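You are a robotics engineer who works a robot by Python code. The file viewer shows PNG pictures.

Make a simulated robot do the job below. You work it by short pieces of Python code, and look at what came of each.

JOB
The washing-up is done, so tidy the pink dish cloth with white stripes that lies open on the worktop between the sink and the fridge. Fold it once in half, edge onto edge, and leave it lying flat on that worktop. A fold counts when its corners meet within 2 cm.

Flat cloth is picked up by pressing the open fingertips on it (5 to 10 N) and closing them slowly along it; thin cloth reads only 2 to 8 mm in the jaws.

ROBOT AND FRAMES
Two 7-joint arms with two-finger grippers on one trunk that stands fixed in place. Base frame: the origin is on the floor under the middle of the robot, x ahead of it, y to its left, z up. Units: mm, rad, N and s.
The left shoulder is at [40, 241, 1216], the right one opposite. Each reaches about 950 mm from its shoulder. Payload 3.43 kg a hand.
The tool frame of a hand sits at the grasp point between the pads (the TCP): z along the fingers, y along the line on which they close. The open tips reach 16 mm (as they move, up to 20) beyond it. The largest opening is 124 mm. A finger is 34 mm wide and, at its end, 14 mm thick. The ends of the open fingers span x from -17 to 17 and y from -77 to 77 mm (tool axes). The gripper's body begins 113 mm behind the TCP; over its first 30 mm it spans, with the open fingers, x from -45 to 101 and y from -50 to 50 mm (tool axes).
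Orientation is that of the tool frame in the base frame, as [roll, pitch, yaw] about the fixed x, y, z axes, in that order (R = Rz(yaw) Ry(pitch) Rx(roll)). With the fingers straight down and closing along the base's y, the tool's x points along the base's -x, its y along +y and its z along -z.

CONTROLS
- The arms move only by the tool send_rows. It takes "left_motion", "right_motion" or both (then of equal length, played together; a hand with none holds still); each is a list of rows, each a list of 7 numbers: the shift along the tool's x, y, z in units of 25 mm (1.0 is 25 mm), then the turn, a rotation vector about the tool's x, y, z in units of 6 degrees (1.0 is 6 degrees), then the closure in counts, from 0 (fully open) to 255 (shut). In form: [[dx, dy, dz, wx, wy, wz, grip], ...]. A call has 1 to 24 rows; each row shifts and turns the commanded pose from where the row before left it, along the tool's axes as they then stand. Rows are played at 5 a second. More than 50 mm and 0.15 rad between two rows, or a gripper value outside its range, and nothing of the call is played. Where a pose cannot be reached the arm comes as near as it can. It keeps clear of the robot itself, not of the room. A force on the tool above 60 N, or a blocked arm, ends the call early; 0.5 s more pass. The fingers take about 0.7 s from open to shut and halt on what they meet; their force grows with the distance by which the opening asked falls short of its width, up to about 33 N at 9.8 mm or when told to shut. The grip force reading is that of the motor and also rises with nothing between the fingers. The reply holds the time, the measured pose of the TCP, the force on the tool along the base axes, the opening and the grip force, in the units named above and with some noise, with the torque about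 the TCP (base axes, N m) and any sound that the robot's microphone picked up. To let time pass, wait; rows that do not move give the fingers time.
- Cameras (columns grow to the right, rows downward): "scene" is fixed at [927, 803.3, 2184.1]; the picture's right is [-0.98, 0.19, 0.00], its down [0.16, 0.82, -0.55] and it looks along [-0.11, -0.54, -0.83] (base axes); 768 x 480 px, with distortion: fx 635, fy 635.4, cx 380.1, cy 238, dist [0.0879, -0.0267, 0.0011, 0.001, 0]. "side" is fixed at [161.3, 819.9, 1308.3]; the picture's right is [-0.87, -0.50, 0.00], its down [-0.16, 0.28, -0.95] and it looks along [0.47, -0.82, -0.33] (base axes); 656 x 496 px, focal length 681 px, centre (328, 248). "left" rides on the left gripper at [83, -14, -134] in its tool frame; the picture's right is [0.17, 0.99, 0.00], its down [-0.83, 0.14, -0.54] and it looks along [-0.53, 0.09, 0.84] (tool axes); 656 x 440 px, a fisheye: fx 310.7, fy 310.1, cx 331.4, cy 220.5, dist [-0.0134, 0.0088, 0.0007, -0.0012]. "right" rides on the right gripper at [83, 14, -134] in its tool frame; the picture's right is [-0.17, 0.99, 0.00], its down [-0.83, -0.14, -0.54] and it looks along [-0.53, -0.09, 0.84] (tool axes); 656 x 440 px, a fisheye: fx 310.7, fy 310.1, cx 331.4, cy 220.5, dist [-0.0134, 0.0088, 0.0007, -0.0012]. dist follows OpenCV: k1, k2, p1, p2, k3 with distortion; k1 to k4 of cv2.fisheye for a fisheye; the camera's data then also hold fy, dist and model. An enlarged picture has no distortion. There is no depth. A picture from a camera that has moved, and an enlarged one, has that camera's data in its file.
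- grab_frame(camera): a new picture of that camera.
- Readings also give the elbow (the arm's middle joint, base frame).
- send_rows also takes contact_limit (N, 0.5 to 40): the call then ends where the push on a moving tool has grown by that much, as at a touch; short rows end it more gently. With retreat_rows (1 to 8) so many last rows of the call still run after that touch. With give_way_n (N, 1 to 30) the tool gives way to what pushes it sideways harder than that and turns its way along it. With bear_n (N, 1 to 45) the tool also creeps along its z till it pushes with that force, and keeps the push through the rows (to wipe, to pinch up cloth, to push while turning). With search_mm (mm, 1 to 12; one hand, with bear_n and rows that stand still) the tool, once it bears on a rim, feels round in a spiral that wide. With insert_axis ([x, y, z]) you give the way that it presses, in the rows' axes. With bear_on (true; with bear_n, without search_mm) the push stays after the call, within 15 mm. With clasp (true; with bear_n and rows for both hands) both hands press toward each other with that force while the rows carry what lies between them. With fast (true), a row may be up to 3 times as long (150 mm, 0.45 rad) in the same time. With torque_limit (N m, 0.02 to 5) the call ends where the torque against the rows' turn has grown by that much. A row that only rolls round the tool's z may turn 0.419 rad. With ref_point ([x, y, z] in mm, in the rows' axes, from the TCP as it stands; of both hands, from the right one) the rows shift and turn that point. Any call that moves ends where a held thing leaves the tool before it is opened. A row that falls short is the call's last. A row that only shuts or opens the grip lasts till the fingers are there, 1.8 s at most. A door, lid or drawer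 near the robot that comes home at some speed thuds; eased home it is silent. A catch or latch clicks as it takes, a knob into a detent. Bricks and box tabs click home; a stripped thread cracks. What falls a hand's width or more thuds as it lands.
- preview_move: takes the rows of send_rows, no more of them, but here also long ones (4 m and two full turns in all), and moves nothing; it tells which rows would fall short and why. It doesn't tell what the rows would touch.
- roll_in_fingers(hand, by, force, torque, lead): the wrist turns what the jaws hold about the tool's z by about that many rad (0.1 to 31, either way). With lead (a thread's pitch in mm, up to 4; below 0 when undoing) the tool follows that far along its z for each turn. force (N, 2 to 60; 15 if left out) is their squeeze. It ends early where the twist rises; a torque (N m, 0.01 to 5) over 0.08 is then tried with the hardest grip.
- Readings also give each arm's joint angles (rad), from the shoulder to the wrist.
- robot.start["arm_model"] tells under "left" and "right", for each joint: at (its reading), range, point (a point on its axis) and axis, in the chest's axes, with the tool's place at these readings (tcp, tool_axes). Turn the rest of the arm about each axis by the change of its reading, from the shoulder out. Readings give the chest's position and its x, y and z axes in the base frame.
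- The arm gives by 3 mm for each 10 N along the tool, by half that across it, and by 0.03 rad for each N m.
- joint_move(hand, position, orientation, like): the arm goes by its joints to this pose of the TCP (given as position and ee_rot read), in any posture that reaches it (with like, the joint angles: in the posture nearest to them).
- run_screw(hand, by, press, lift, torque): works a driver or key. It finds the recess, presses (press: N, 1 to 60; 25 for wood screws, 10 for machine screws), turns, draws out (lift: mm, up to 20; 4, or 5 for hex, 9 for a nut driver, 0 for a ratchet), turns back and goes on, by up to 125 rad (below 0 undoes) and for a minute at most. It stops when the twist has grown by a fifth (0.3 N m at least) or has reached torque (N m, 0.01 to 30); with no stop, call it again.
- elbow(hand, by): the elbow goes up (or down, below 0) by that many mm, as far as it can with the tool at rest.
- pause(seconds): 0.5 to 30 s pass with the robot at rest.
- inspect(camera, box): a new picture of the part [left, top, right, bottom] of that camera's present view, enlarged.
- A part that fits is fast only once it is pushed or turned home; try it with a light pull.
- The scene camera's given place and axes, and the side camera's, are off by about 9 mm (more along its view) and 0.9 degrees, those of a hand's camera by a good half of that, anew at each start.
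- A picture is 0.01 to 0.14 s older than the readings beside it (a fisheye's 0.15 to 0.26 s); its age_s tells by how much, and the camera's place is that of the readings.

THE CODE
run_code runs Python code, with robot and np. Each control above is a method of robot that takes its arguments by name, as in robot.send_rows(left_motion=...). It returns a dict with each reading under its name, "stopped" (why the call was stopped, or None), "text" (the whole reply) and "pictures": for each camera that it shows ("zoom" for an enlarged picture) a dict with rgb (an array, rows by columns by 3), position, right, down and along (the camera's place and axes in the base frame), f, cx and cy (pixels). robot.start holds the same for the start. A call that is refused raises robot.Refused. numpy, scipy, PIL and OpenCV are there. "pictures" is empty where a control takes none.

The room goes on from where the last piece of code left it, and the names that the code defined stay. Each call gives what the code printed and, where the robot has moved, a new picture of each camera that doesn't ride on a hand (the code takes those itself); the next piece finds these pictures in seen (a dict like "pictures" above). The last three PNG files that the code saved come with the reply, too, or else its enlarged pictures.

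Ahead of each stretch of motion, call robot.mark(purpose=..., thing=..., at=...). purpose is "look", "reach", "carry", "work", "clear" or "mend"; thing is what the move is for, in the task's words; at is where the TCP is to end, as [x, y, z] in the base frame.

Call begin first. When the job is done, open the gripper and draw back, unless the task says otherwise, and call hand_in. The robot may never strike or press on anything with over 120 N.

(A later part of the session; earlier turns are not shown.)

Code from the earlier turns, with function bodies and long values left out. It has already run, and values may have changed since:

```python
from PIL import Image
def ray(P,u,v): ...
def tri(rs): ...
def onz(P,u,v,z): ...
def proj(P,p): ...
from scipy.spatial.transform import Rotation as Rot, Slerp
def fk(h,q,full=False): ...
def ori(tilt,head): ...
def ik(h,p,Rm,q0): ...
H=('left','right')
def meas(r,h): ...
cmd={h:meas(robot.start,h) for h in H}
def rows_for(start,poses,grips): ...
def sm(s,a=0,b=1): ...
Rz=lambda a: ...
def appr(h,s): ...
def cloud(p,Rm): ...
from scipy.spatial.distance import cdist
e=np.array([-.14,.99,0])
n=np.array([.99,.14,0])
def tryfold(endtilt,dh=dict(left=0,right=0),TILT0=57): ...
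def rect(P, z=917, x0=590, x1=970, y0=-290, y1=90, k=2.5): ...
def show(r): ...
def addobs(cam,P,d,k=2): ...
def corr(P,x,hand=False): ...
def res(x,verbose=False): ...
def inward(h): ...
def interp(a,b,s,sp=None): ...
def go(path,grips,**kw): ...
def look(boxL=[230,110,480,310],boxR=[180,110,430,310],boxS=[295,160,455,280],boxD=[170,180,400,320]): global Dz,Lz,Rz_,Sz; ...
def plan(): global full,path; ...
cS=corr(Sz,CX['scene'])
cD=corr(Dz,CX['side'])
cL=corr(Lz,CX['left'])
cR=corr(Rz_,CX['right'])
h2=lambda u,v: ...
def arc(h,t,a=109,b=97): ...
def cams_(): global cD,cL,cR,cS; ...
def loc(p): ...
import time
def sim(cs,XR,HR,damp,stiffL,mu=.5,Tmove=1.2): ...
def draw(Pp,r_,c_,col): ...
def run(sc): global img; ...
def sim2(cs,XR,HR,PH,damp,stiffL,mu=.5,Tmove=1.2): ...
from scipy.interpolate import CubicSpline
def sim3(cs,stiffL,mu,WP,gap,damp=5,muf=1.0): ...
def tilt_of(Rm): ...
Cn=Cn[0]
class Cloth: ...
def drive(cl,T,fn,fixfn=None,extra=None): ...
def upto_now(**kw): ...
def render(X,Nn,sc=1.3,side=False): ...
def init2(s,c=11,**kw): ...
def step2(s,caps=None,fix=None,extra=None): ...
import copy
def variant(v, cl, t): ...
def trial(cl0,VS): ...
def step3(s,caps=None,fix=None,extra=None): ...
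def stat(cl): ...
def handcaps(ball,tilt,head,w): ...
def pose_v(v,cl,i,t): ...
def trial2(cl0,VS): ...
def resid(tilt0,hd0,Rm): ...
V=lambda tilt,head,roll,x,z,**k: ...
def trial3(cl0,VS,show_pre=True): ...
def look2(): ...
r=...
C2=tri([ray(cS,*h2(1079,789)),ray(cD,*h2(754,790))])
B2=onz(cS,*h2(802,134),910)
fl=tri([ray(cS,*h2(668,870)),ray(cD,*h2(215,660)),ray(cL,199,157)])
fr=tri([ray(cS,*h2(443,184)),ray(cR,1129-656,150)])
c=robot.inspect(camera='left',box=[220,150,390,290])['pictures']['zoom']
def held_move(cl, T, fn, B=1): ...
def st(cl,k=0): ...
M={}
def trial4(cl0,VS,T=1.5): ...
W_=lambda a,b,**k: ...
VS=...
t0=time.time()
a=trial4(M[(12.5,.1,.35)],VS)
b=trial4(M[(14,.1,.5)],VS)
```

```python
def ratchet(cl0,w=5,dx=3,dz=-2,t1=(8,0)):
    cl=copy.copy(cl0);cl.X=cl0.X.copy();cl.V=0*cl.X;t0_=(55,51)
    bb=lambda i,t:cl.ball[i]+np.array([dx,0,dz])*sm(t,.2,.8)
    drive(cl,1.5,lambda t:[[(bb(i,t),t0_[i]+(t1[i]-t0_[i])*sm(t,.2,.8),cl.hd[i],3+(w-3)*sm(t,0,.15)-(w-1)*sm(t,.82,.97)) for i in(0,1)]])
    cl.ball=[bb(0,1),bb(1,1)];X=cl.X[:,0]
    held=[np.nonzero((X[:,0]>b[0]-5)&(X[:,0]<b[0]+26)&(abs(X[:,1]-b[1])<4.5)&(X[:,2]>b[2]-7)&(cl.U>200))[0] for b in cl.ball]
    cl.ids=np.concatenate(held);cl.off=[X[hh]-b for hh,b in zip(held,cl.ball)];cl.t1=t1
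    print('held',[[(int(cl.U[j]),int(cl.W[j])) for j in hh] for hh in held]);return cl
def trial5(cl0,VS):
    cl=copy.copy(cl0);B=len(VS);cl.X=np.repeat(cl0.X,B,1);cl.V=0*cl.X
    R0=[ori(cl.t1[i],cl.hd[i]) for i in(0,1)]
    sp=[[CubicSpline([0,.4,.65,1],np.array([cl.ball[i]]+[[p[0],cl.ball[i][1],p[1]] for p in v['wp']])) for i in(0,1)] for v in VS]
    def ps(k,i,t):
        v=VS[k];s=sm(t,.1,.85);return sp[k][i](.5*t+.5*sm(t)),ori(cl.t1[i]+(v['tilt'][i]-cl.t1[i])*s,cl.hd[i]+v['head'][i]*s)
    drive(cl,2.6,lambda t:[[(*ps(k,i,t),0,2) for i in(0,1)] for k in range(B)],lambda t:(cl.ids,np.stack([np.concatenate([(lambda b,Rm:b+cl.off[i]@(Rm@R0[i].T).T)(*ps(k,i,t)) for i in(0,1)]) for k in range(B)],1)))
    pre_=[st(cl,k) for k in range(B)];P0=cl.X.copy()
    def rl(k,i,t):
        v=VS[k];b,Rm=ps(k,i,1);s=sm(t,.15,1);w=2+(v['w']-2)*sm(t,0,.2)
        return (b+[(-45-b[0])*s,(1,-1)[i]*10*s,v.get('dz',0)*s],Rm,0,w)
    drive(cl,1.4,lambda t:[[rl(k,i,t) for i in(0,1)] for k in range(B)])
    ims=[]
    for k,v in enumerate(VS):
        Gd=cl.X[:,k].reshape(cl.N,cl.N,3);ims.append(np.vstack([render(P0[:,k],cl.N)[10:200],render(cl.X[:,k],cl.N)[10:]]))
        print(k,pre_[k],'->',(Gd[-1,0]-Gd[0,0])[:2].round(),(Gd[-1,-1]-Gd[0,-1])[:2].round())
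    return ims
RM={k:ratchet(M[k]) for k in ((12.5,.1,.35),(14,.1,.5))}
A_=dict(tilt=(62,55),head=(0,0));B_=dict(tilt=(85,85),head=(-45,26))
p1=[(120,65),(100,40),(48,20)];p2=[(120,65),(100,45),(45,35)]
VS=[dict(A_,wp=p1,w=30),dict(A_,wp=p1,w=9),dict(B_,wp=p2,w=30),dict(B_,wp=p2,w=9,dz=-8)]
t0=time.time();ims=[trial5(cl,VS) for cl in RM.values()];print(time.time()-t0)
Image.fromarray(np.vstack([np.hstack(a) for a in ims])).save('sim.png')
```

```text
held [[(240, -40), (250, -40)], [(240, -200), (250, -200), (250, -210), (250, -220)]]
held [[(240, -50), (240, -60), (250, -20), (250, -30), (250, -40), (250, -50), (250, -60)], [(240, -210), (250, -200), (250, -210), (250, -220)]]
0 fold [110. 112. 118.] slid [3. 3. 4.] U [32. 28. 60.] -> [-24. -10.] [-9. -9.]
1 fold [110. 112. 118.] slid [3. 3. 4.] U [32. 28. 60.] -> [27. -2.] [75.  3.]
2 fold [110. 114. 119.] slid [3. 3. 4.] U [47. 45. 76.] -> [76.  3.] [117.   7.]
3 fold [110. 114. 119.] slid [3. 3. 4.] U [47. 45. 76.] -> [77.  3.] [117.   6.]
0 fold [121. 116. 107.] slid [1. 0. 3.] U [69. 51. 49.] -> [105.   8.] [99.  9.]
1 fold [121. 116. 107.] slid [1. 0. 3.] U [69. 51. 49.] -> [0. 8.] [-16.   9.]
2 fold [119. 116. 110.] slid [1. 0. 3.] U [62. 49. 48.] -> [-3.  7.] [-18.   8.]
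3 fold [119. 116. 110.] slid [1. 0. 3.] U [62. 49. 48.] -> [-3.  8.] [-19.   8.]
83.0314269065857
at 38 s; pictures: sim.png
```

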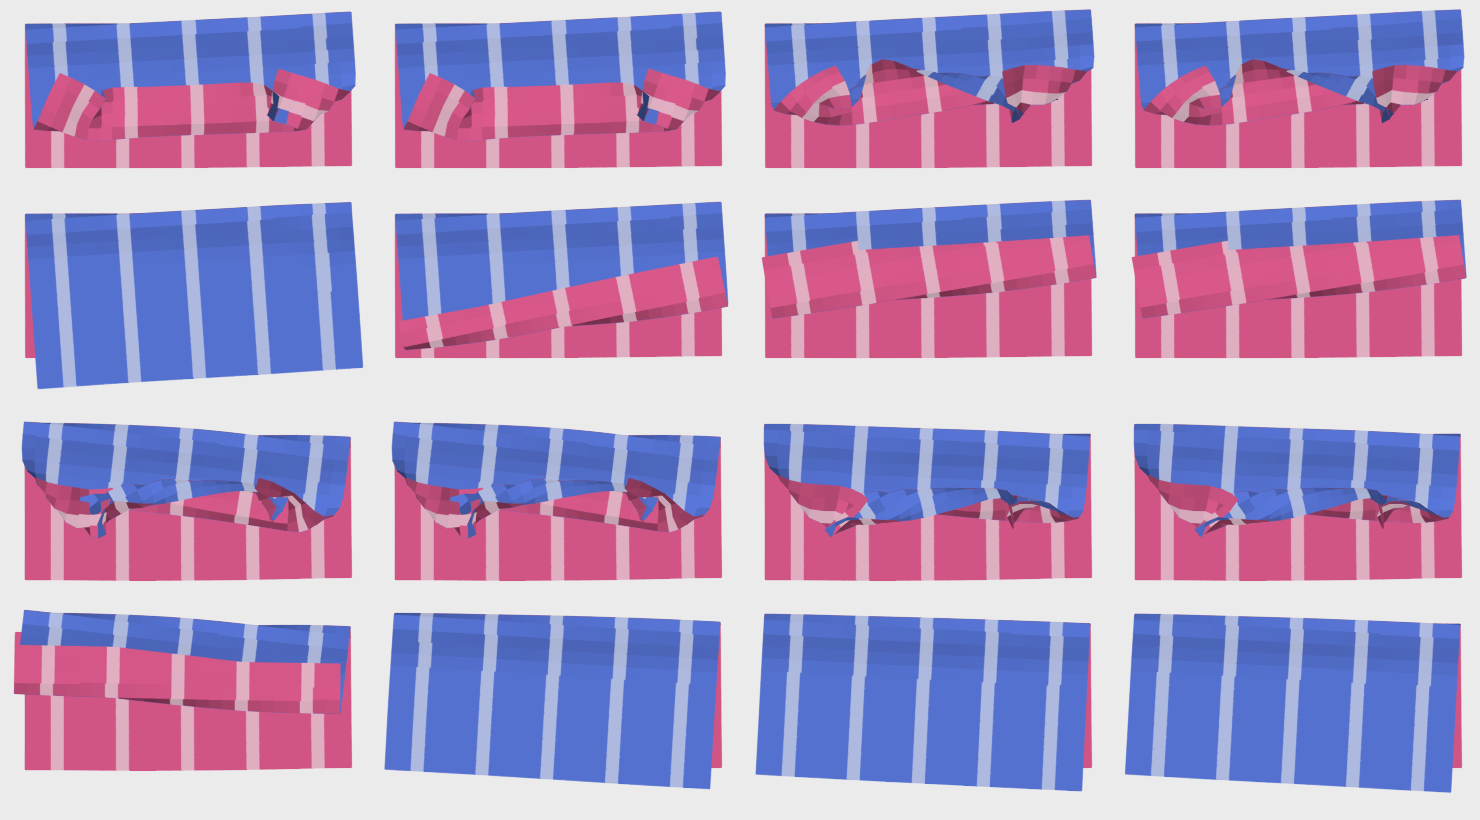

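```python
BALL=np.array([-10.5,0,10.7])
def ballof(pose): return pose[0]+pose[1]@BALL
def pose_b(b,Rm): return b-Rm@BALL,Rm
def world(x,y,z): return Cn*[1,1,0]+n*x+e*y+[0,0,910+z]
Rx=lambda a:Rot.from_euler('x',a,degrees=True).as_matrix()
def slerp(Ra,Rb,s): return Rot.from_rotvec(Rot.from_matrix(Rb@Ra.T).as_rotvec()*s).as_matrix()@Ra
b0={h:ballof(cmd[h]) for h in H};print({h:loc(b0[h]) for h in H})
def plan_all(UP,END):
    seq={}
    for h in H:
        Ru=Rx(UP[h][2])@ori(UP[h][0],UP[h][1]);b1=b0[h]+[0,0,-1 if h=='left' else -2.5]
        seq[h]=[pose_b(b0[h]+(b1-b0[h])*s,slerp(cmd[h][1],Ru,s)) for s in (.25,.5,.75,1)]
        y=loc(b0[h])[1];ti,hd=END[h]
        for x,z,f1,f2 in ((55,45,.1,.1),(70,72,.25,.3),(95,92,.4,.55),(120,97,.5,.8),(112,85,.6,.95),(95,72,.7,1),(75,58,.8,1),(55,48,.9,1),(35,42,1,1),(0,45,1,1),(-40,60,1,1)):
            seq[h].append(pose_b(world(x,y,z),Rx(UP[h][2]*(1-f2))@ori(UP[h][0]+(ti-UP[h][0])*f1,UP[h][1]+(hd-UP[h][1])*f2)))
    rw={h:rows_for(cmd[h],seq[h],[255]*len(seq[h])) for h in H}
    print(UP,END,robot.preview_move(left_motion=rw['left'],right_motion=rw['right'])['text']);return seq
for UP in (dict(left=(10,2,-6),right=(0,6,5)),dict(left=(6,2,-8),right=(-4,6,5))):
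    for END in (dict(left=(88,-45),right=(88,32)),dict(left=(88,-55),right=(88,40))):
        seq=plan_all(UP,END)
seq=plan_all(dict(left=(10,2,-6),right=(0,6,5)),dict(left=(88,-45),right=(88,32)))
for h in H:
    q=np.array(r[h+'_joint angles'])
    for p,Rm in seq[h]:
        q,er=ik(h,p,Rm,q);pts=fk(h,q,True)[2];print(h,p.round(),round(er,1),q,pts[3].round(),pts[5].round())
```

```text
{'left': array([ 50.98, -63.1 ,  18.51]), 'right': array([  50.71, -188.77,   21.63])}
{'left': (10, 2, -6), 'right': (0, 6, 5)} {'left': (88, -45), 'right': (88, 32)} every row is in reach
{'left': (10, 2, -6), 'right': (0, 6, 5)} {'left': (88, -55), 'right': (88, 40)} every row is in reach
{'left': (6, 2, -8), 'right': (-4, 6, 5)} {'left': (88, -45), 'right': (88, 32)} every row is in reach
{'left': (6, 2, -8), 'right': (-4, 6, 5)} {'left': (88, -55), 'right': (88, 40)} every row is in reach
{'left': (10, 2, -6), 'right': (0, 6, 5)} {'left': (88, -45), 'right': (88, 32)} every row is in reach
left [701. -57. 943.] 0.0 [ 1.67  0.06 -1.99  1.38 -2.57  1.24  1.3 ] [ 406.  237. 1239.] [ 531.  -49. 1120.]
left [704. -56. 943.] 0.0 [ 1.64  0.06 -1.89  1.23 -2.3   1.25  1.02] [ 407.  234. 1232.] [ 572.  -44. 1149.]
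left [706. -56. 941.] 0.0 [ 1.61  0.01 -1.8   1.   -2.08  1.34  0.71] [ 406.  215. 1222.] [ 618.  -38. 1169.]
left [709. -55. 940.] 0.0 [ 1.57 -0.12 -1.74  0.62 -1.92  1.52  0.34] [ 399.  167. 1209.] [ 666.  -32. 1180.]
left [711. -55. 968.] 0.0 [ 1.62 -0.   -1.74  0.91 -2.02  1.42  0.51] [ 406.  210. 1229.] [ 636.  -30. 1200.]
left [723. -54. 997.] 0.0 [ 1.65  0.12 -1.73  1.15 -2.17  1.26  0.6 ] [ 406.  254. 1239.] [ 605.  -13. 1207.]
left [ 745.  -50. 1017.] 0.0 [ 1.62  0.23 -1.7   1.28 -2.27  1.03  0.57] [ 403.  294. 1229.] [ 597.   23. 1198.]
left [ 768.  -46. 1022.] 0.0 [ 1.55  0.29 -1.64  1.24 -2.16  0.8   0.32] [ 399.  317. 1206.] [ 617.   65. 1180.]
left [ 759.  -46. 1010.] 0.0 [ 1.46  0.37 -1.6   1.32 -2.16  0.6   0.27] [ 390.  345. 1176.] [ 608.   93. 1143.]
left [740. -47. 996.] 0.0 [ 1.32  0.43 -1.5   1.42 -2.36  0.49  0.38] [ 374.  368. 1131.] [ 584.  109. 1101.]
left [719. -49. 981.] 0.0 [ 1.09  0.46 -1.3   1.51 -2.65  0.43  0.46] [ 346.  378. 1065.] [ 554.  116. 1055.]
left [698. -50. 970.] 0.0 [ 0.87  0.44 -1.12  1.55 -2.83  0.34  0.48] [ 310.  374. 1005.] [ 528.  121. 1012.]
left [677. -52. 963.] 0.0 [ 0.66  0.39 -0.94  1.57 -2.84  0.2   0.34] [269. 358. 953.] [504. 121. 971.]
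left [643. -57. 966.] 0.0 [ 0.55  0.37 -0.84  1.7  -2.84  0.3   0.2 ] [239. 353. 927.] [470. 116. 974.]
left [603. -62. 981.] 0.0 [ 0.41  0.32 -0.73  1.86 -2.84  0.45  0.  ] [202. 338. 900.] [430. 111. 989.]
right [ 720. -182.  946.] 0.0 [ 1.46  0.67 -1.61  1.57 -2.51  1.2   0.65] [ 344. -444. 1179.] [ 571. -202. 1140.]
right [ 723. -182.  945.] 0.0 [ 1.5   0.58 -1.59  1.36 -2.26  1.34  0.37] [ 362. -415. 1191.] [ 620. -203. 1166.]
right [ 726. -181.  943.] 0.0 [ 1.53  0.44 -1.6   1.06 -2.08  1.53  0.07] [ 384. -369. 1200.] [ 673. -203. 1181.]
right [ 728. -181.  940.] 0.0 [ 1.54  0.2  -1.64  0.54 -2.    1.79 -0.33] [ 404. -283. 1203.] [ 728. -203. 1184.]
right [ 731. -180.  967.] 0.0 [ 1.56  0.38 -1.57  0.91 -2.06  1.65 -0.11] [ 391. -347. 1212.] [ 694. -205. 1208.]
right [ 742. -178.  996.] 0.0 [ 1.54  0.52 -1.5   1.19 -2.16  1.46  0.04] [ 373. -395. 1208.] [ 653. -214. 1221.]
right [ 764. -175. 1017.] 0.0 [ 1.48  0.6  -1.42  1.31 -2.21  1.24  0.06] [ 358. -422. 1191.] [ 631. -232. 1215.]
right [ 786. -172. 1022.] 0.0 [ 1.41  0.62 -1.35  1.3  -2.16  1.05 -0.04] [ 352. -429. 1173.] [ 635. -252. 1197.]
right [ 777. -174. 1010.] 0.0 [ 1.29  0.71 -1.29  1.41 -2.17  0.84 -0.02] [ 329. -456. 1142.] [ 609. -274. 1158.]
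right [ 758. -178.  996.] 0.0 [ 1.14  0.79 -1.21  1.53 -2.25  0.63  0.08] [ 298. -479. 1110.] [ 575. -292. 1113.]
right [ 736. -181.  981.] 0.0 [ 0.93  0.83 -1.06  1.62 -2.41  0.45  0.21] [ 264. -491. 1067.] [ 541. -304. 1064.]
right [ 715. -185.  970.] 0.0 [ 0.69  0.81 -0.87  1.67 -2.53  0.28  0.26] [ 227. -489. 1020.] [ 511. -313. 1016.]
right [ 693. -189.  963.] 0.0 [ 0.5   0.77 -0.72  1.68 -2.55  0.07  0.26] [ 193. -480.  983.] [ 486. -319.  971.]
right [ 659. -194.  966.] 0.0 [ 0.37  0.79 -0.61  1.8  -2.6   0.12  0.25] [ 161. -489.  973.] [ 451. -324.  974.]
right [ 619. -200.  981.] 0.0 [ 0.23  0.83 -0.48  1.95 -2.65  0.19  0.25] [ 125. -500.  970.] [ 412. -329.  989.]
at 41 s; pictures: scene, side
```

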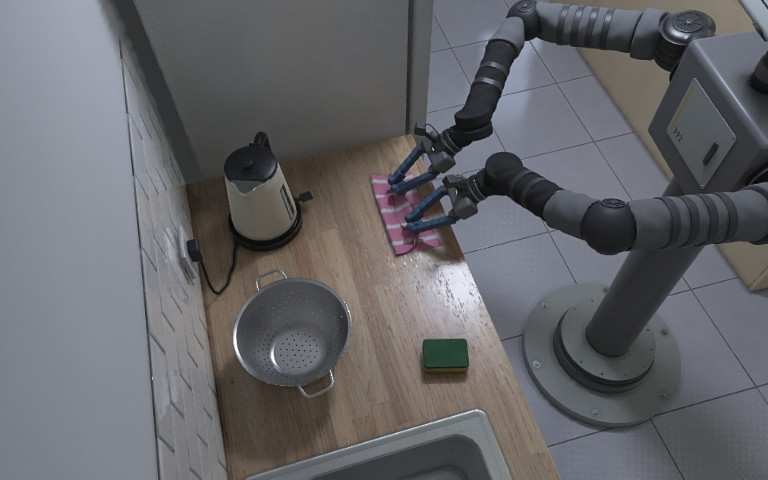

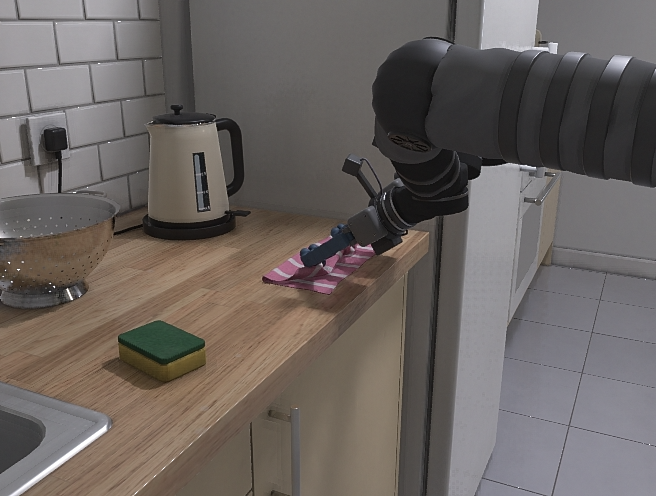

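```python
UP=dict(left=(8,2,-7),right=(-2,6,5));N=11;path={}
for h in H:
    Ru=Rx(UP[h][2])@ori(UP[h][0],UP[h][1]);b1=b0[h]+[0,0,-1 if h=='left' else -2.0]
    path[h]=[cmd[h]]+[pose_b(b0[h]+(b1-b0[h])*s,slerp(cmd[h][1],Ru,s)) for s in [.3*i/N+.7*sm(i/N) for i in range(1,N+1)]]
    path[h]+=[path[h][-1]]*3
grips=[240]*(N+2)+[255]*2
rw={h:rows_for(cmd[h],path[h],grips) for h in H}
print([(np.linalg.norm(np.array(rw[h])[:,3:6],axis=1)*np.radians(6)).max() for h in H])
t_=robot.preview_move(left_motion=rw['left'],right_motion=rw['right'])['text'];print(t_)
if 'every row is in reach' in t_:
    robot.mark(purpose='mend',thing='pink dish cloth with white stripes',at=[float(v) for v in path['right'][-1][0]])
    r=go(path,grips);look(boxL=[200,130,470,370],boxR=[190,130,460,370],boxS=[340,155,475,265],boxD=[235,200,400,315]);cams_()
```

```text
[np.float64(0.10182313020885181), np.float64(0.1105045848194353)]
every row is in reach
t 49.1 stopped None
left [711.  -54.4 940.8] err [1.62 0.8  1.36] [-0.31  0.   -0.08] F [-0.1, -0.4, 0.8] T [-0.01, -0.03, 0.0] w 1.9 18.7 q [1.58, -0.159, -1.812, 0.517, -1.787, 1.518, 0.26]
right [ 726.2 -181.6  939.4] err [-2.41 -0.36 -0.62] [-0.03  0.13 -0.13] F [-0.1, 0.8, 0.2] T [0.01, 0.0, -0.02] w 2.4 21.3 q [1.56, 0.129, -1.77, 0.4, -1.868, 1.81, -0.414]
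at 50 s; pictures: scene, side, a.png, b.png, c.png
```

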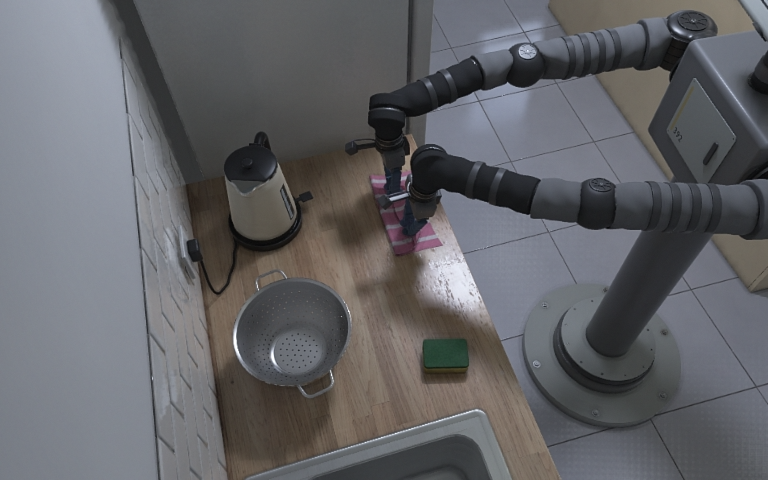

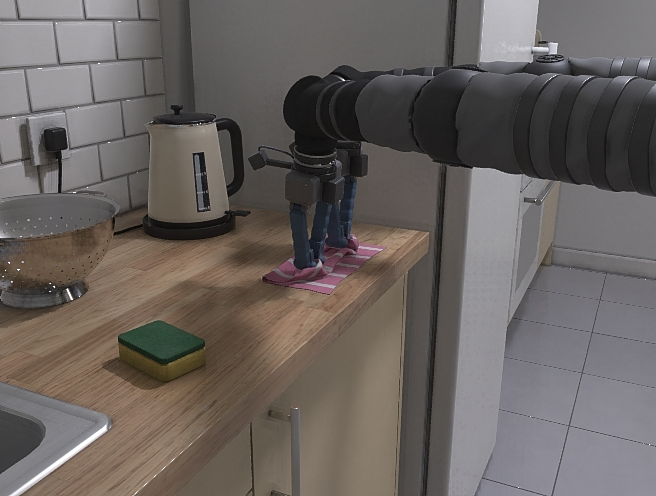

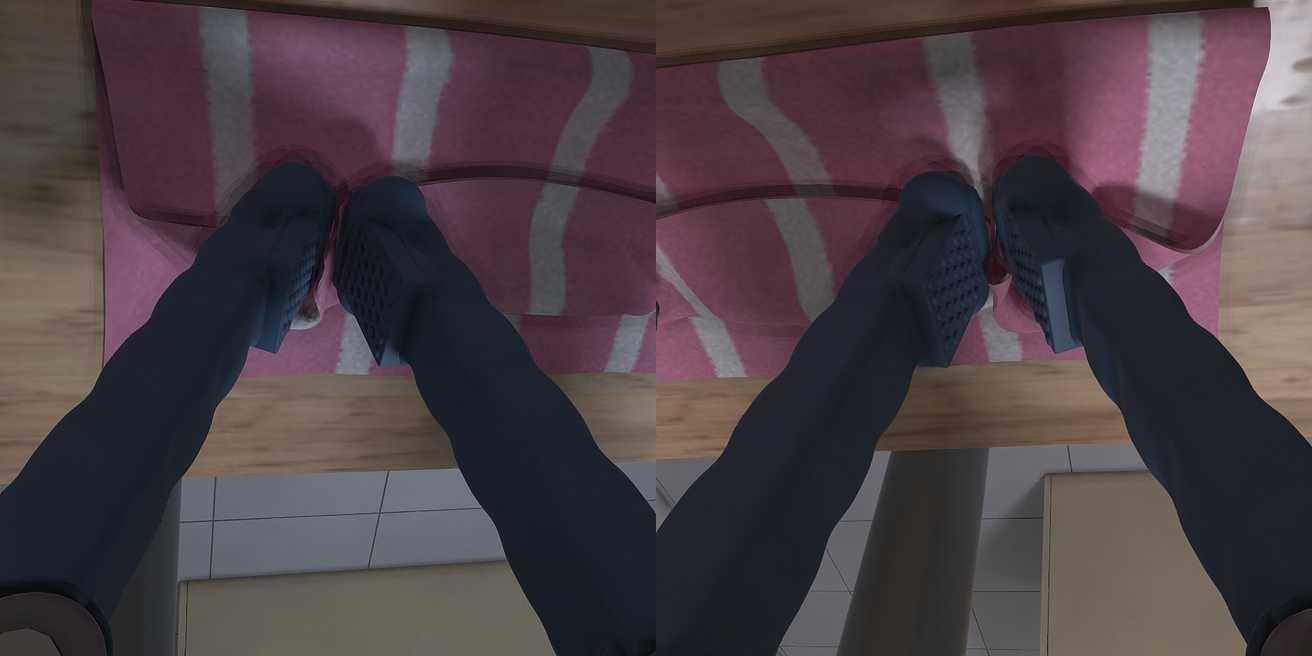

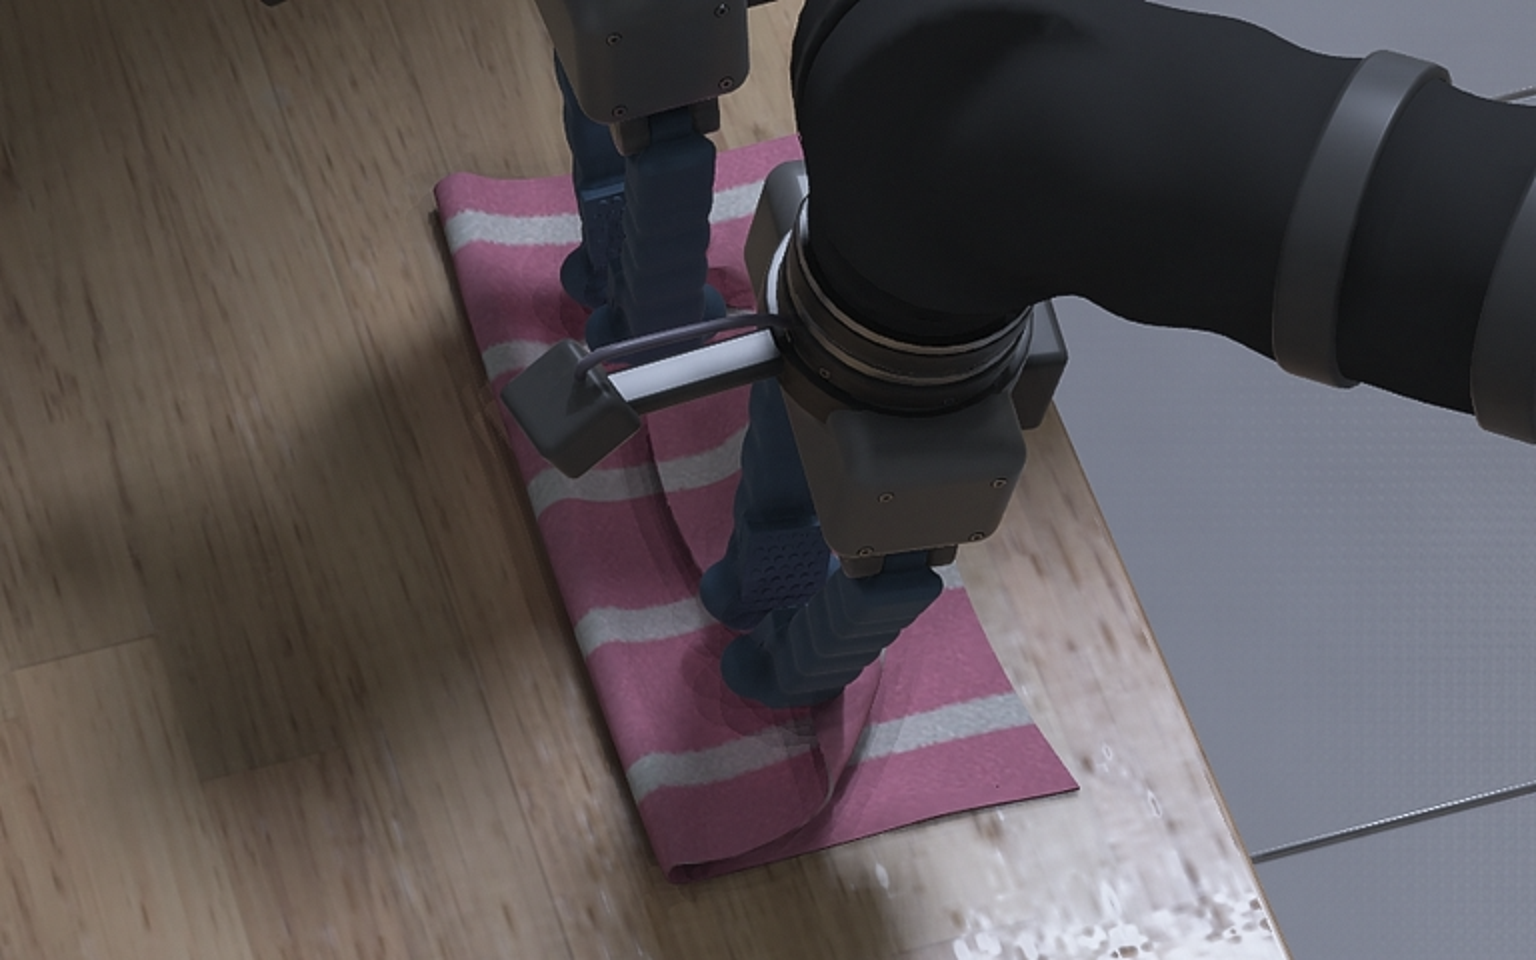

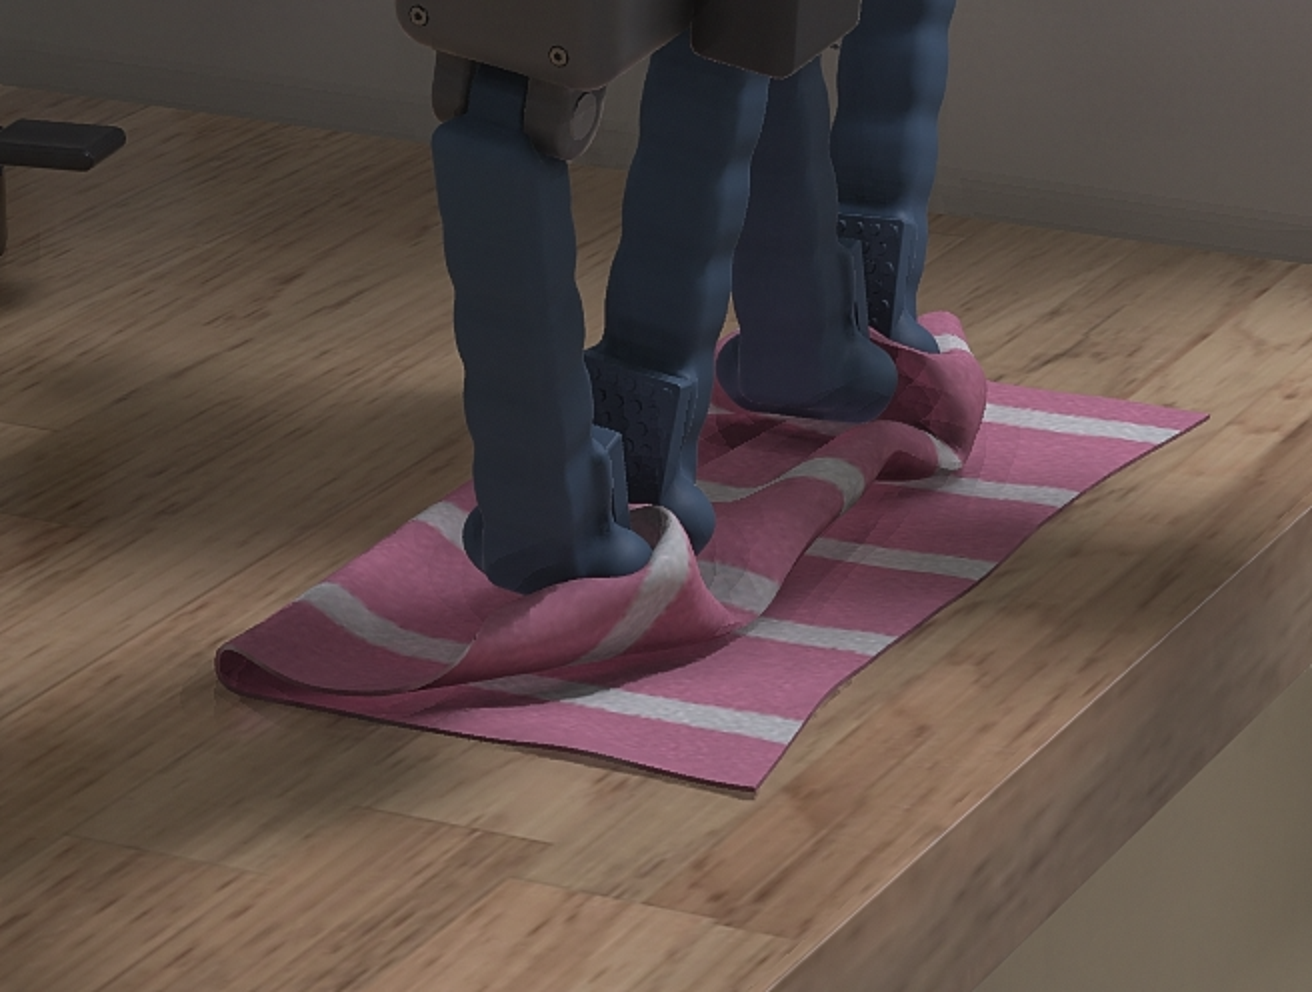

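```python
END=dict(left=(88,-45),right=(88,27))
KN=np.array([0,.14,.28,.42,.54,.66,.78,.9,1.05,1.2])
def mkspl(h):
    s0=loc(ballof(cmd[h]))
    pts=np.array([(s0[0],s0[2],0,0),(58,45,.12,.1),(76,74,.28,.3),(102,96,.44,.55),(123,99,.56,.78),(118,86,.66,.93),(101,73,.75,1),(82,62,.83,1),(58,50,.93,1),(38,42,1,1)],float)
    sp=CubicSpline(KN,pts);y=s0[1]
    def f(u):
        x,z,f1,f2=sp(u);f2=min(f2,1);ti,hd=END[h]
        return pose_b(world(x,y,z),Rx(UP[h][2]*(1-f2))@ori(UP[h][0]+(ti-UP[h][0])*f1,UP[h][1]+(hd-UP[h][1])*f2))
    return f
FS={h:mkspl(h) for h in H}
N=22;us=[.9*(.6*i/N+.4*sm(i/N)) for i in range(1,N+1)]
path={h:[FS[h](u) for u in us] for h in H}
coarse={h:path[h][1::2]+[FS[h](u) for u in (.975,1.05,1.125,1.2)] for h in H}
rw={h:rows_for(cmd[h],coarse[h],[255]*len(coarse[h])) for h in H}
print(robot.preview_move(left_motion=rw['left'],right_motion=rw['right'])['text'])
rw={h:rows_for(cmd[h],path[h],[255]*N) for h in H}
print([(np.linalg.norm(np.array(rw[h])[:,3:6],axis=1)*np.radians(6)).max() for h in H])
print([int(cdist(cloud(*a),cloud(*b)).min()) for a,b in zip(coarse['left'],coarse['right'])])
t_=robot.preview_move(left_motion=rw['left'],right_motion=rw['right'])['text'];print(t_)
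if 'every row is in reach' in t_:
    robot.mark(purpose='work',thing='pink dish cloth with white stripes',at=[float(v) for v in path['right'][-1][0]])
    r=go(path,[255]*N);look(boxL=[170,110,500,420],boxR=[160,110,490,420],boxS=[340,150,475,265],boxD=[235,190,400,315]);cams_()
    for h in H: print(h,loc(ballof(meas(r,h))))
```

```text
every row is in reach
[np.float64(0.10534070999599959), np.float64(0.09096555643536552)]
[24, 25, 26, 26, 28, 34, 33, 29, 27, 25, 24, 23, 23, 23, 23]
every row is in reach
t 58.1 stopped None
left [726.6 -46.8 985.9] err [0.73 0.53 0.91] [-0.02  0.14 -0.17] F [-0.2, 1.0, -0.3] T [-0.03, -0.03, 0.02] w 1.9 18.9 q [1.133, 0.468, -1.368, 1.477, -2.714, 0.344, 0.614]
right [ 741.5 -179.9  984.1] err [-0.94  0.36 -1.11] [-0.03  0.23  0.12] F [0.3, -0.4, 0.2] T [-0.05, 0.0, -0.03] w 2.4 21.2 q [0.969, 0.824, -1.152, 1.655, -2.813, 0.463, 0.656]
left [ 82.72 -62.67  62.9 ]
right [  81.04 -188.21   60.87]
at 59 s; pictures: scene, side, a.png, b.png, c.png
```

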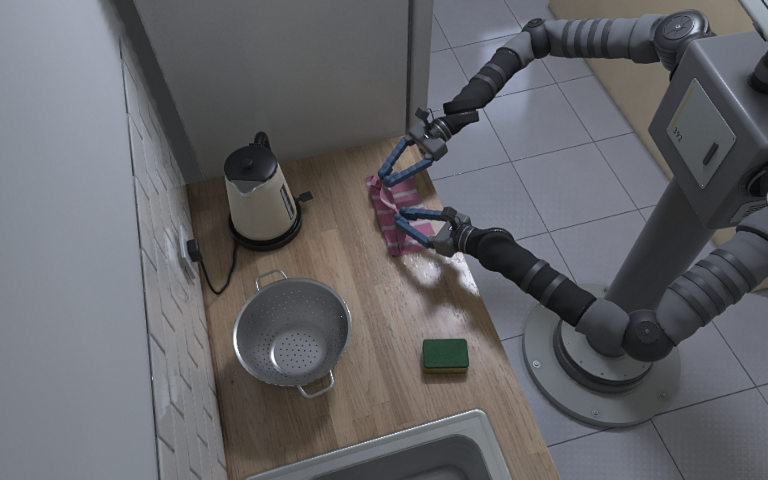

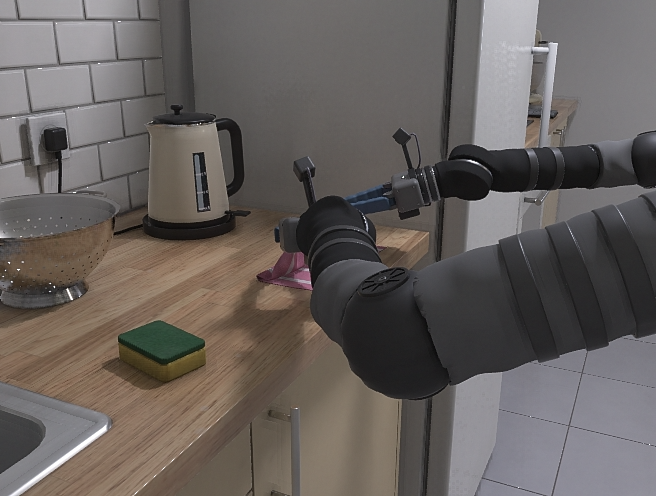

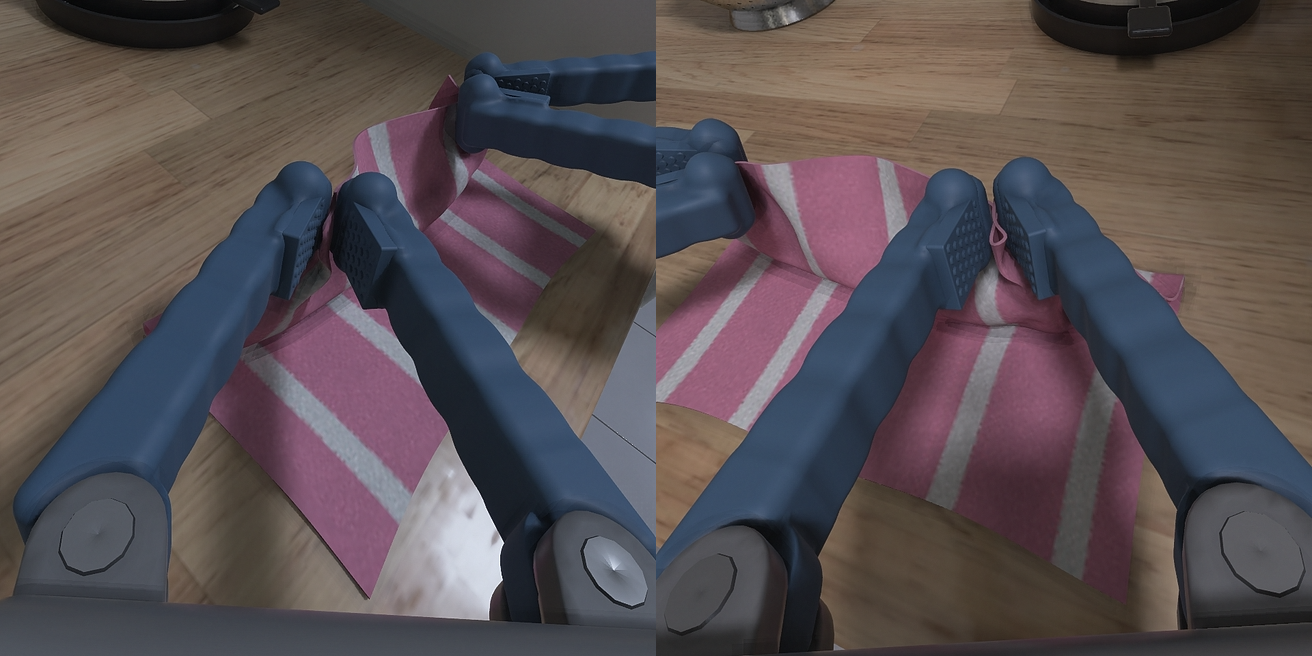

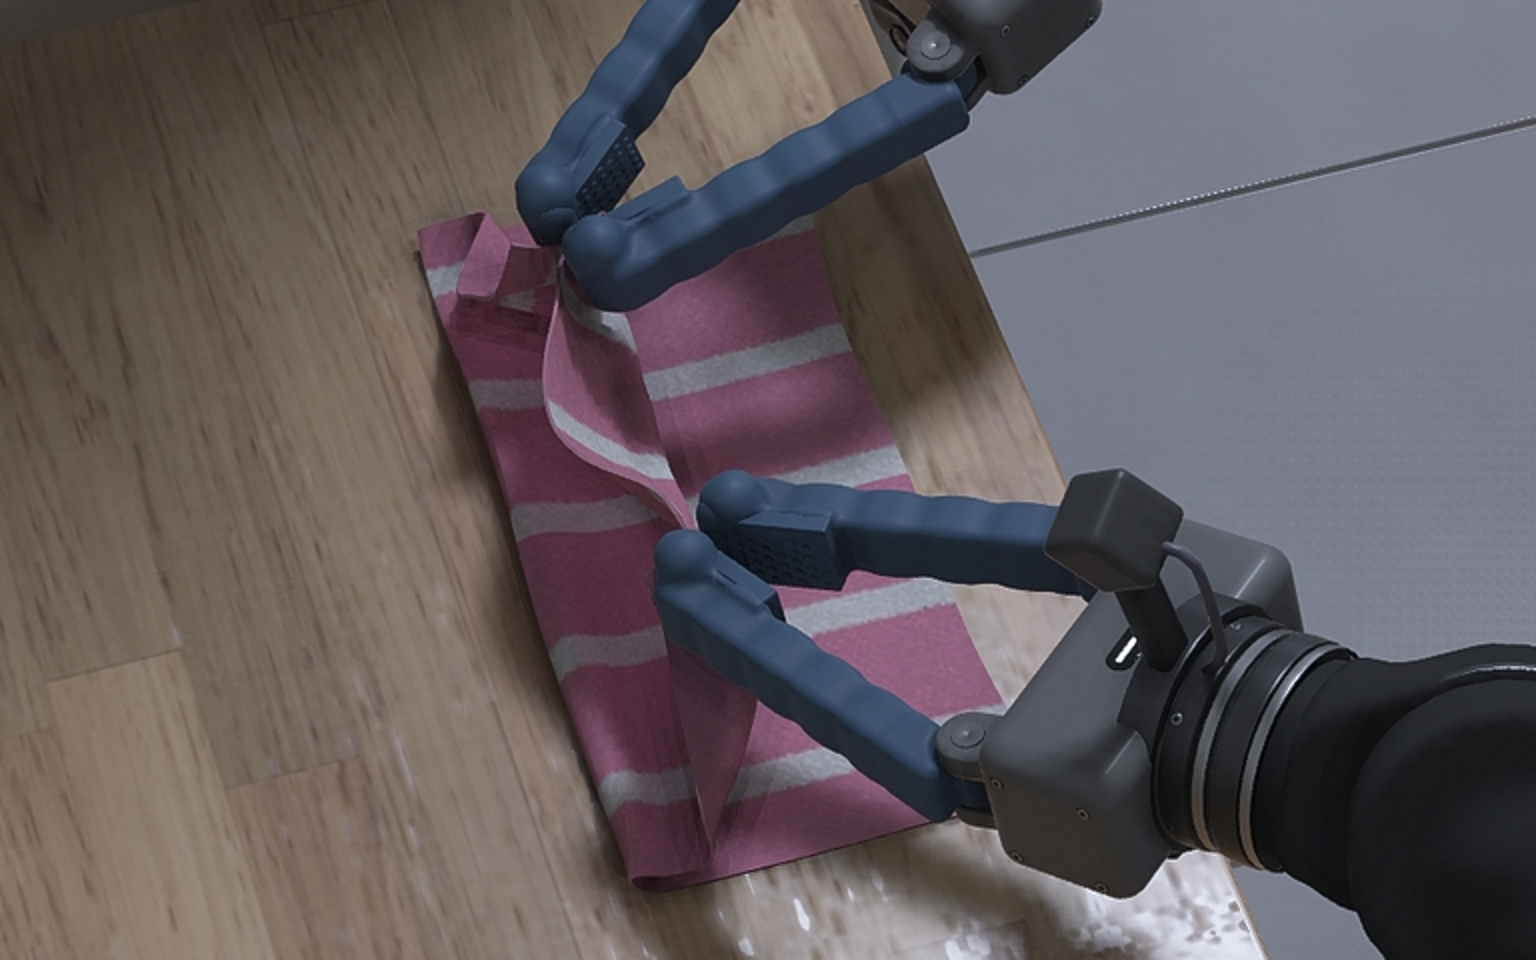

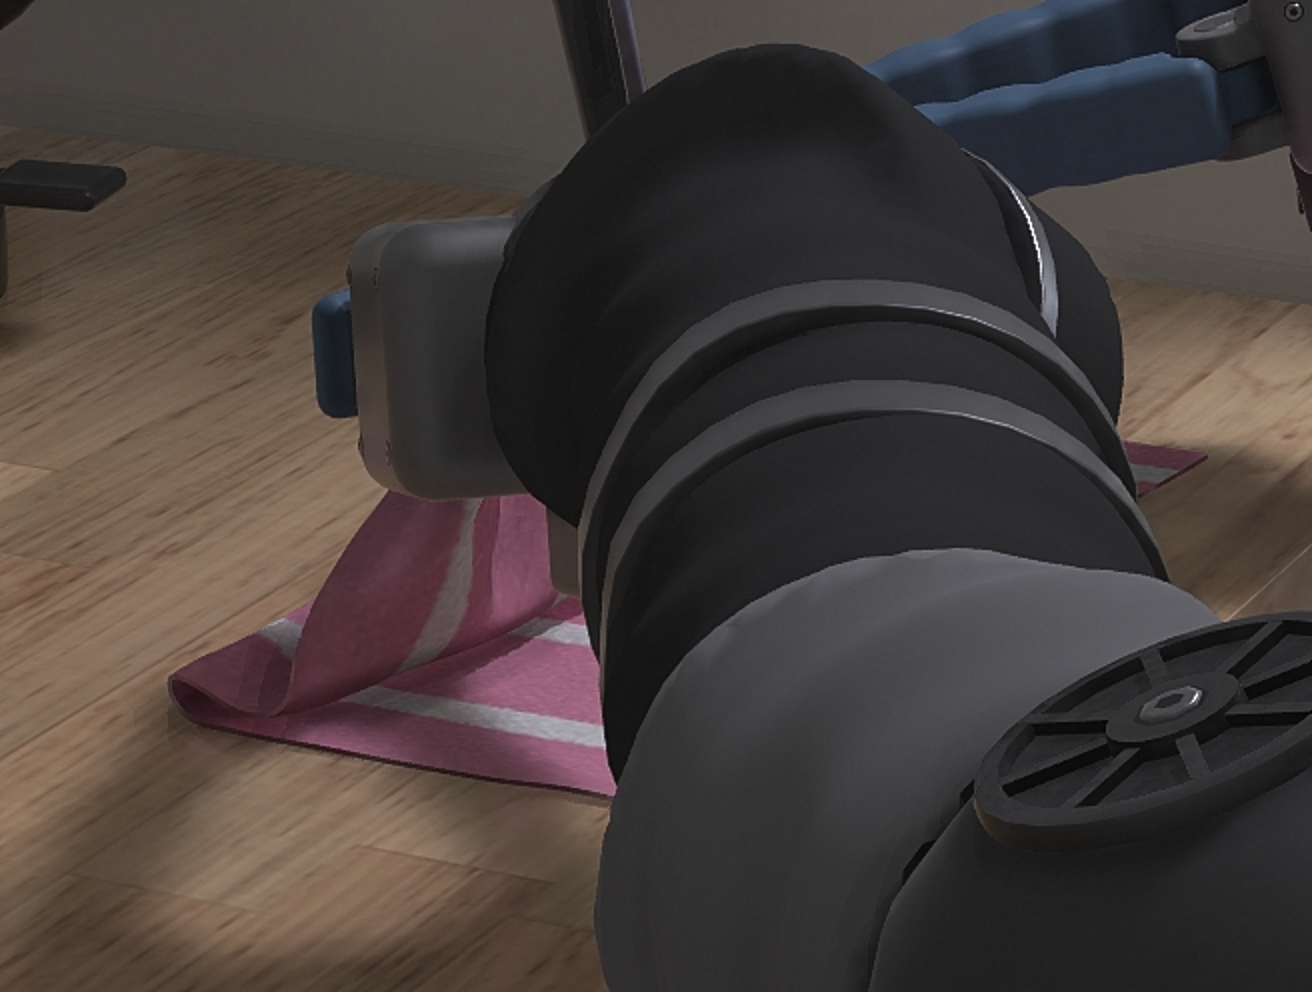

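```python
print('C',loc(onz(cL,368,598,910.5)),'B',loc(onz(cR,1127-656,603,910.5)),loc(onz(cL,596,232,910.5)),loc(onz(cD,*h2(1208,456),910)))
fl=tri([ray(cS,*h2(629,878)),ray(cD,*h2(168,683))]);print('left loop',fl[1],loc(fl[0]))
fr=tri([ray(cS,*h2(418,232)),ray(cR,1183-656,279)]);print('right loop',fr[1],loc(fr[0]))
for u,v in ((603,790),(552,660),(515,523),(473,395),(429,282)): print(loc(onz(cS,*h2(u,v),917)))
print('mid edge',loc(tri([ray(cS,*h2(550,413)),ray(cL,377,126),ray(cR,885-656,159)])[0]))
a=robot.inspect(camera='scene',box=[358,165,422,215])['pictures']['zoom']
b=robot.inspect(camera='left',box=[370,110,490,230])['pictures']['zoom']
c=robot.inspect(camera='right',box=[290,170,460,300])['pictures']['zoom']
Image.fromarray(a['rgb']).resize((1536,960),Image.BICUBIC).save('a.png');Image.fromarray(np.hstack([b['rgb'],c['rgb']])).save('b.png')
```

```text
C [0.02 2.34 0.5 ] B [ -11.6  -247.83    0.5 ] [ -11.27 -244.26    0.5 ] [ -11.87 -245.74    0.  ]
left loop [0.7, 0.7] [129.69  -9.76   6.97]
right loop [0.8, 0.8] [ 110.7  -259.17    3.28]
[126.2  -41.31   7.  ]
[125.23 -89.51   7.  ]
[ 119.47 -140.46    7.  ]
[ 116.01 -190.52    7.  ]
[ 114.87 -236.9     7.  ]
mid edge [ 108.49 -131.22   66.5 ]
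at 62 s; pictures: a.png, b.png
```

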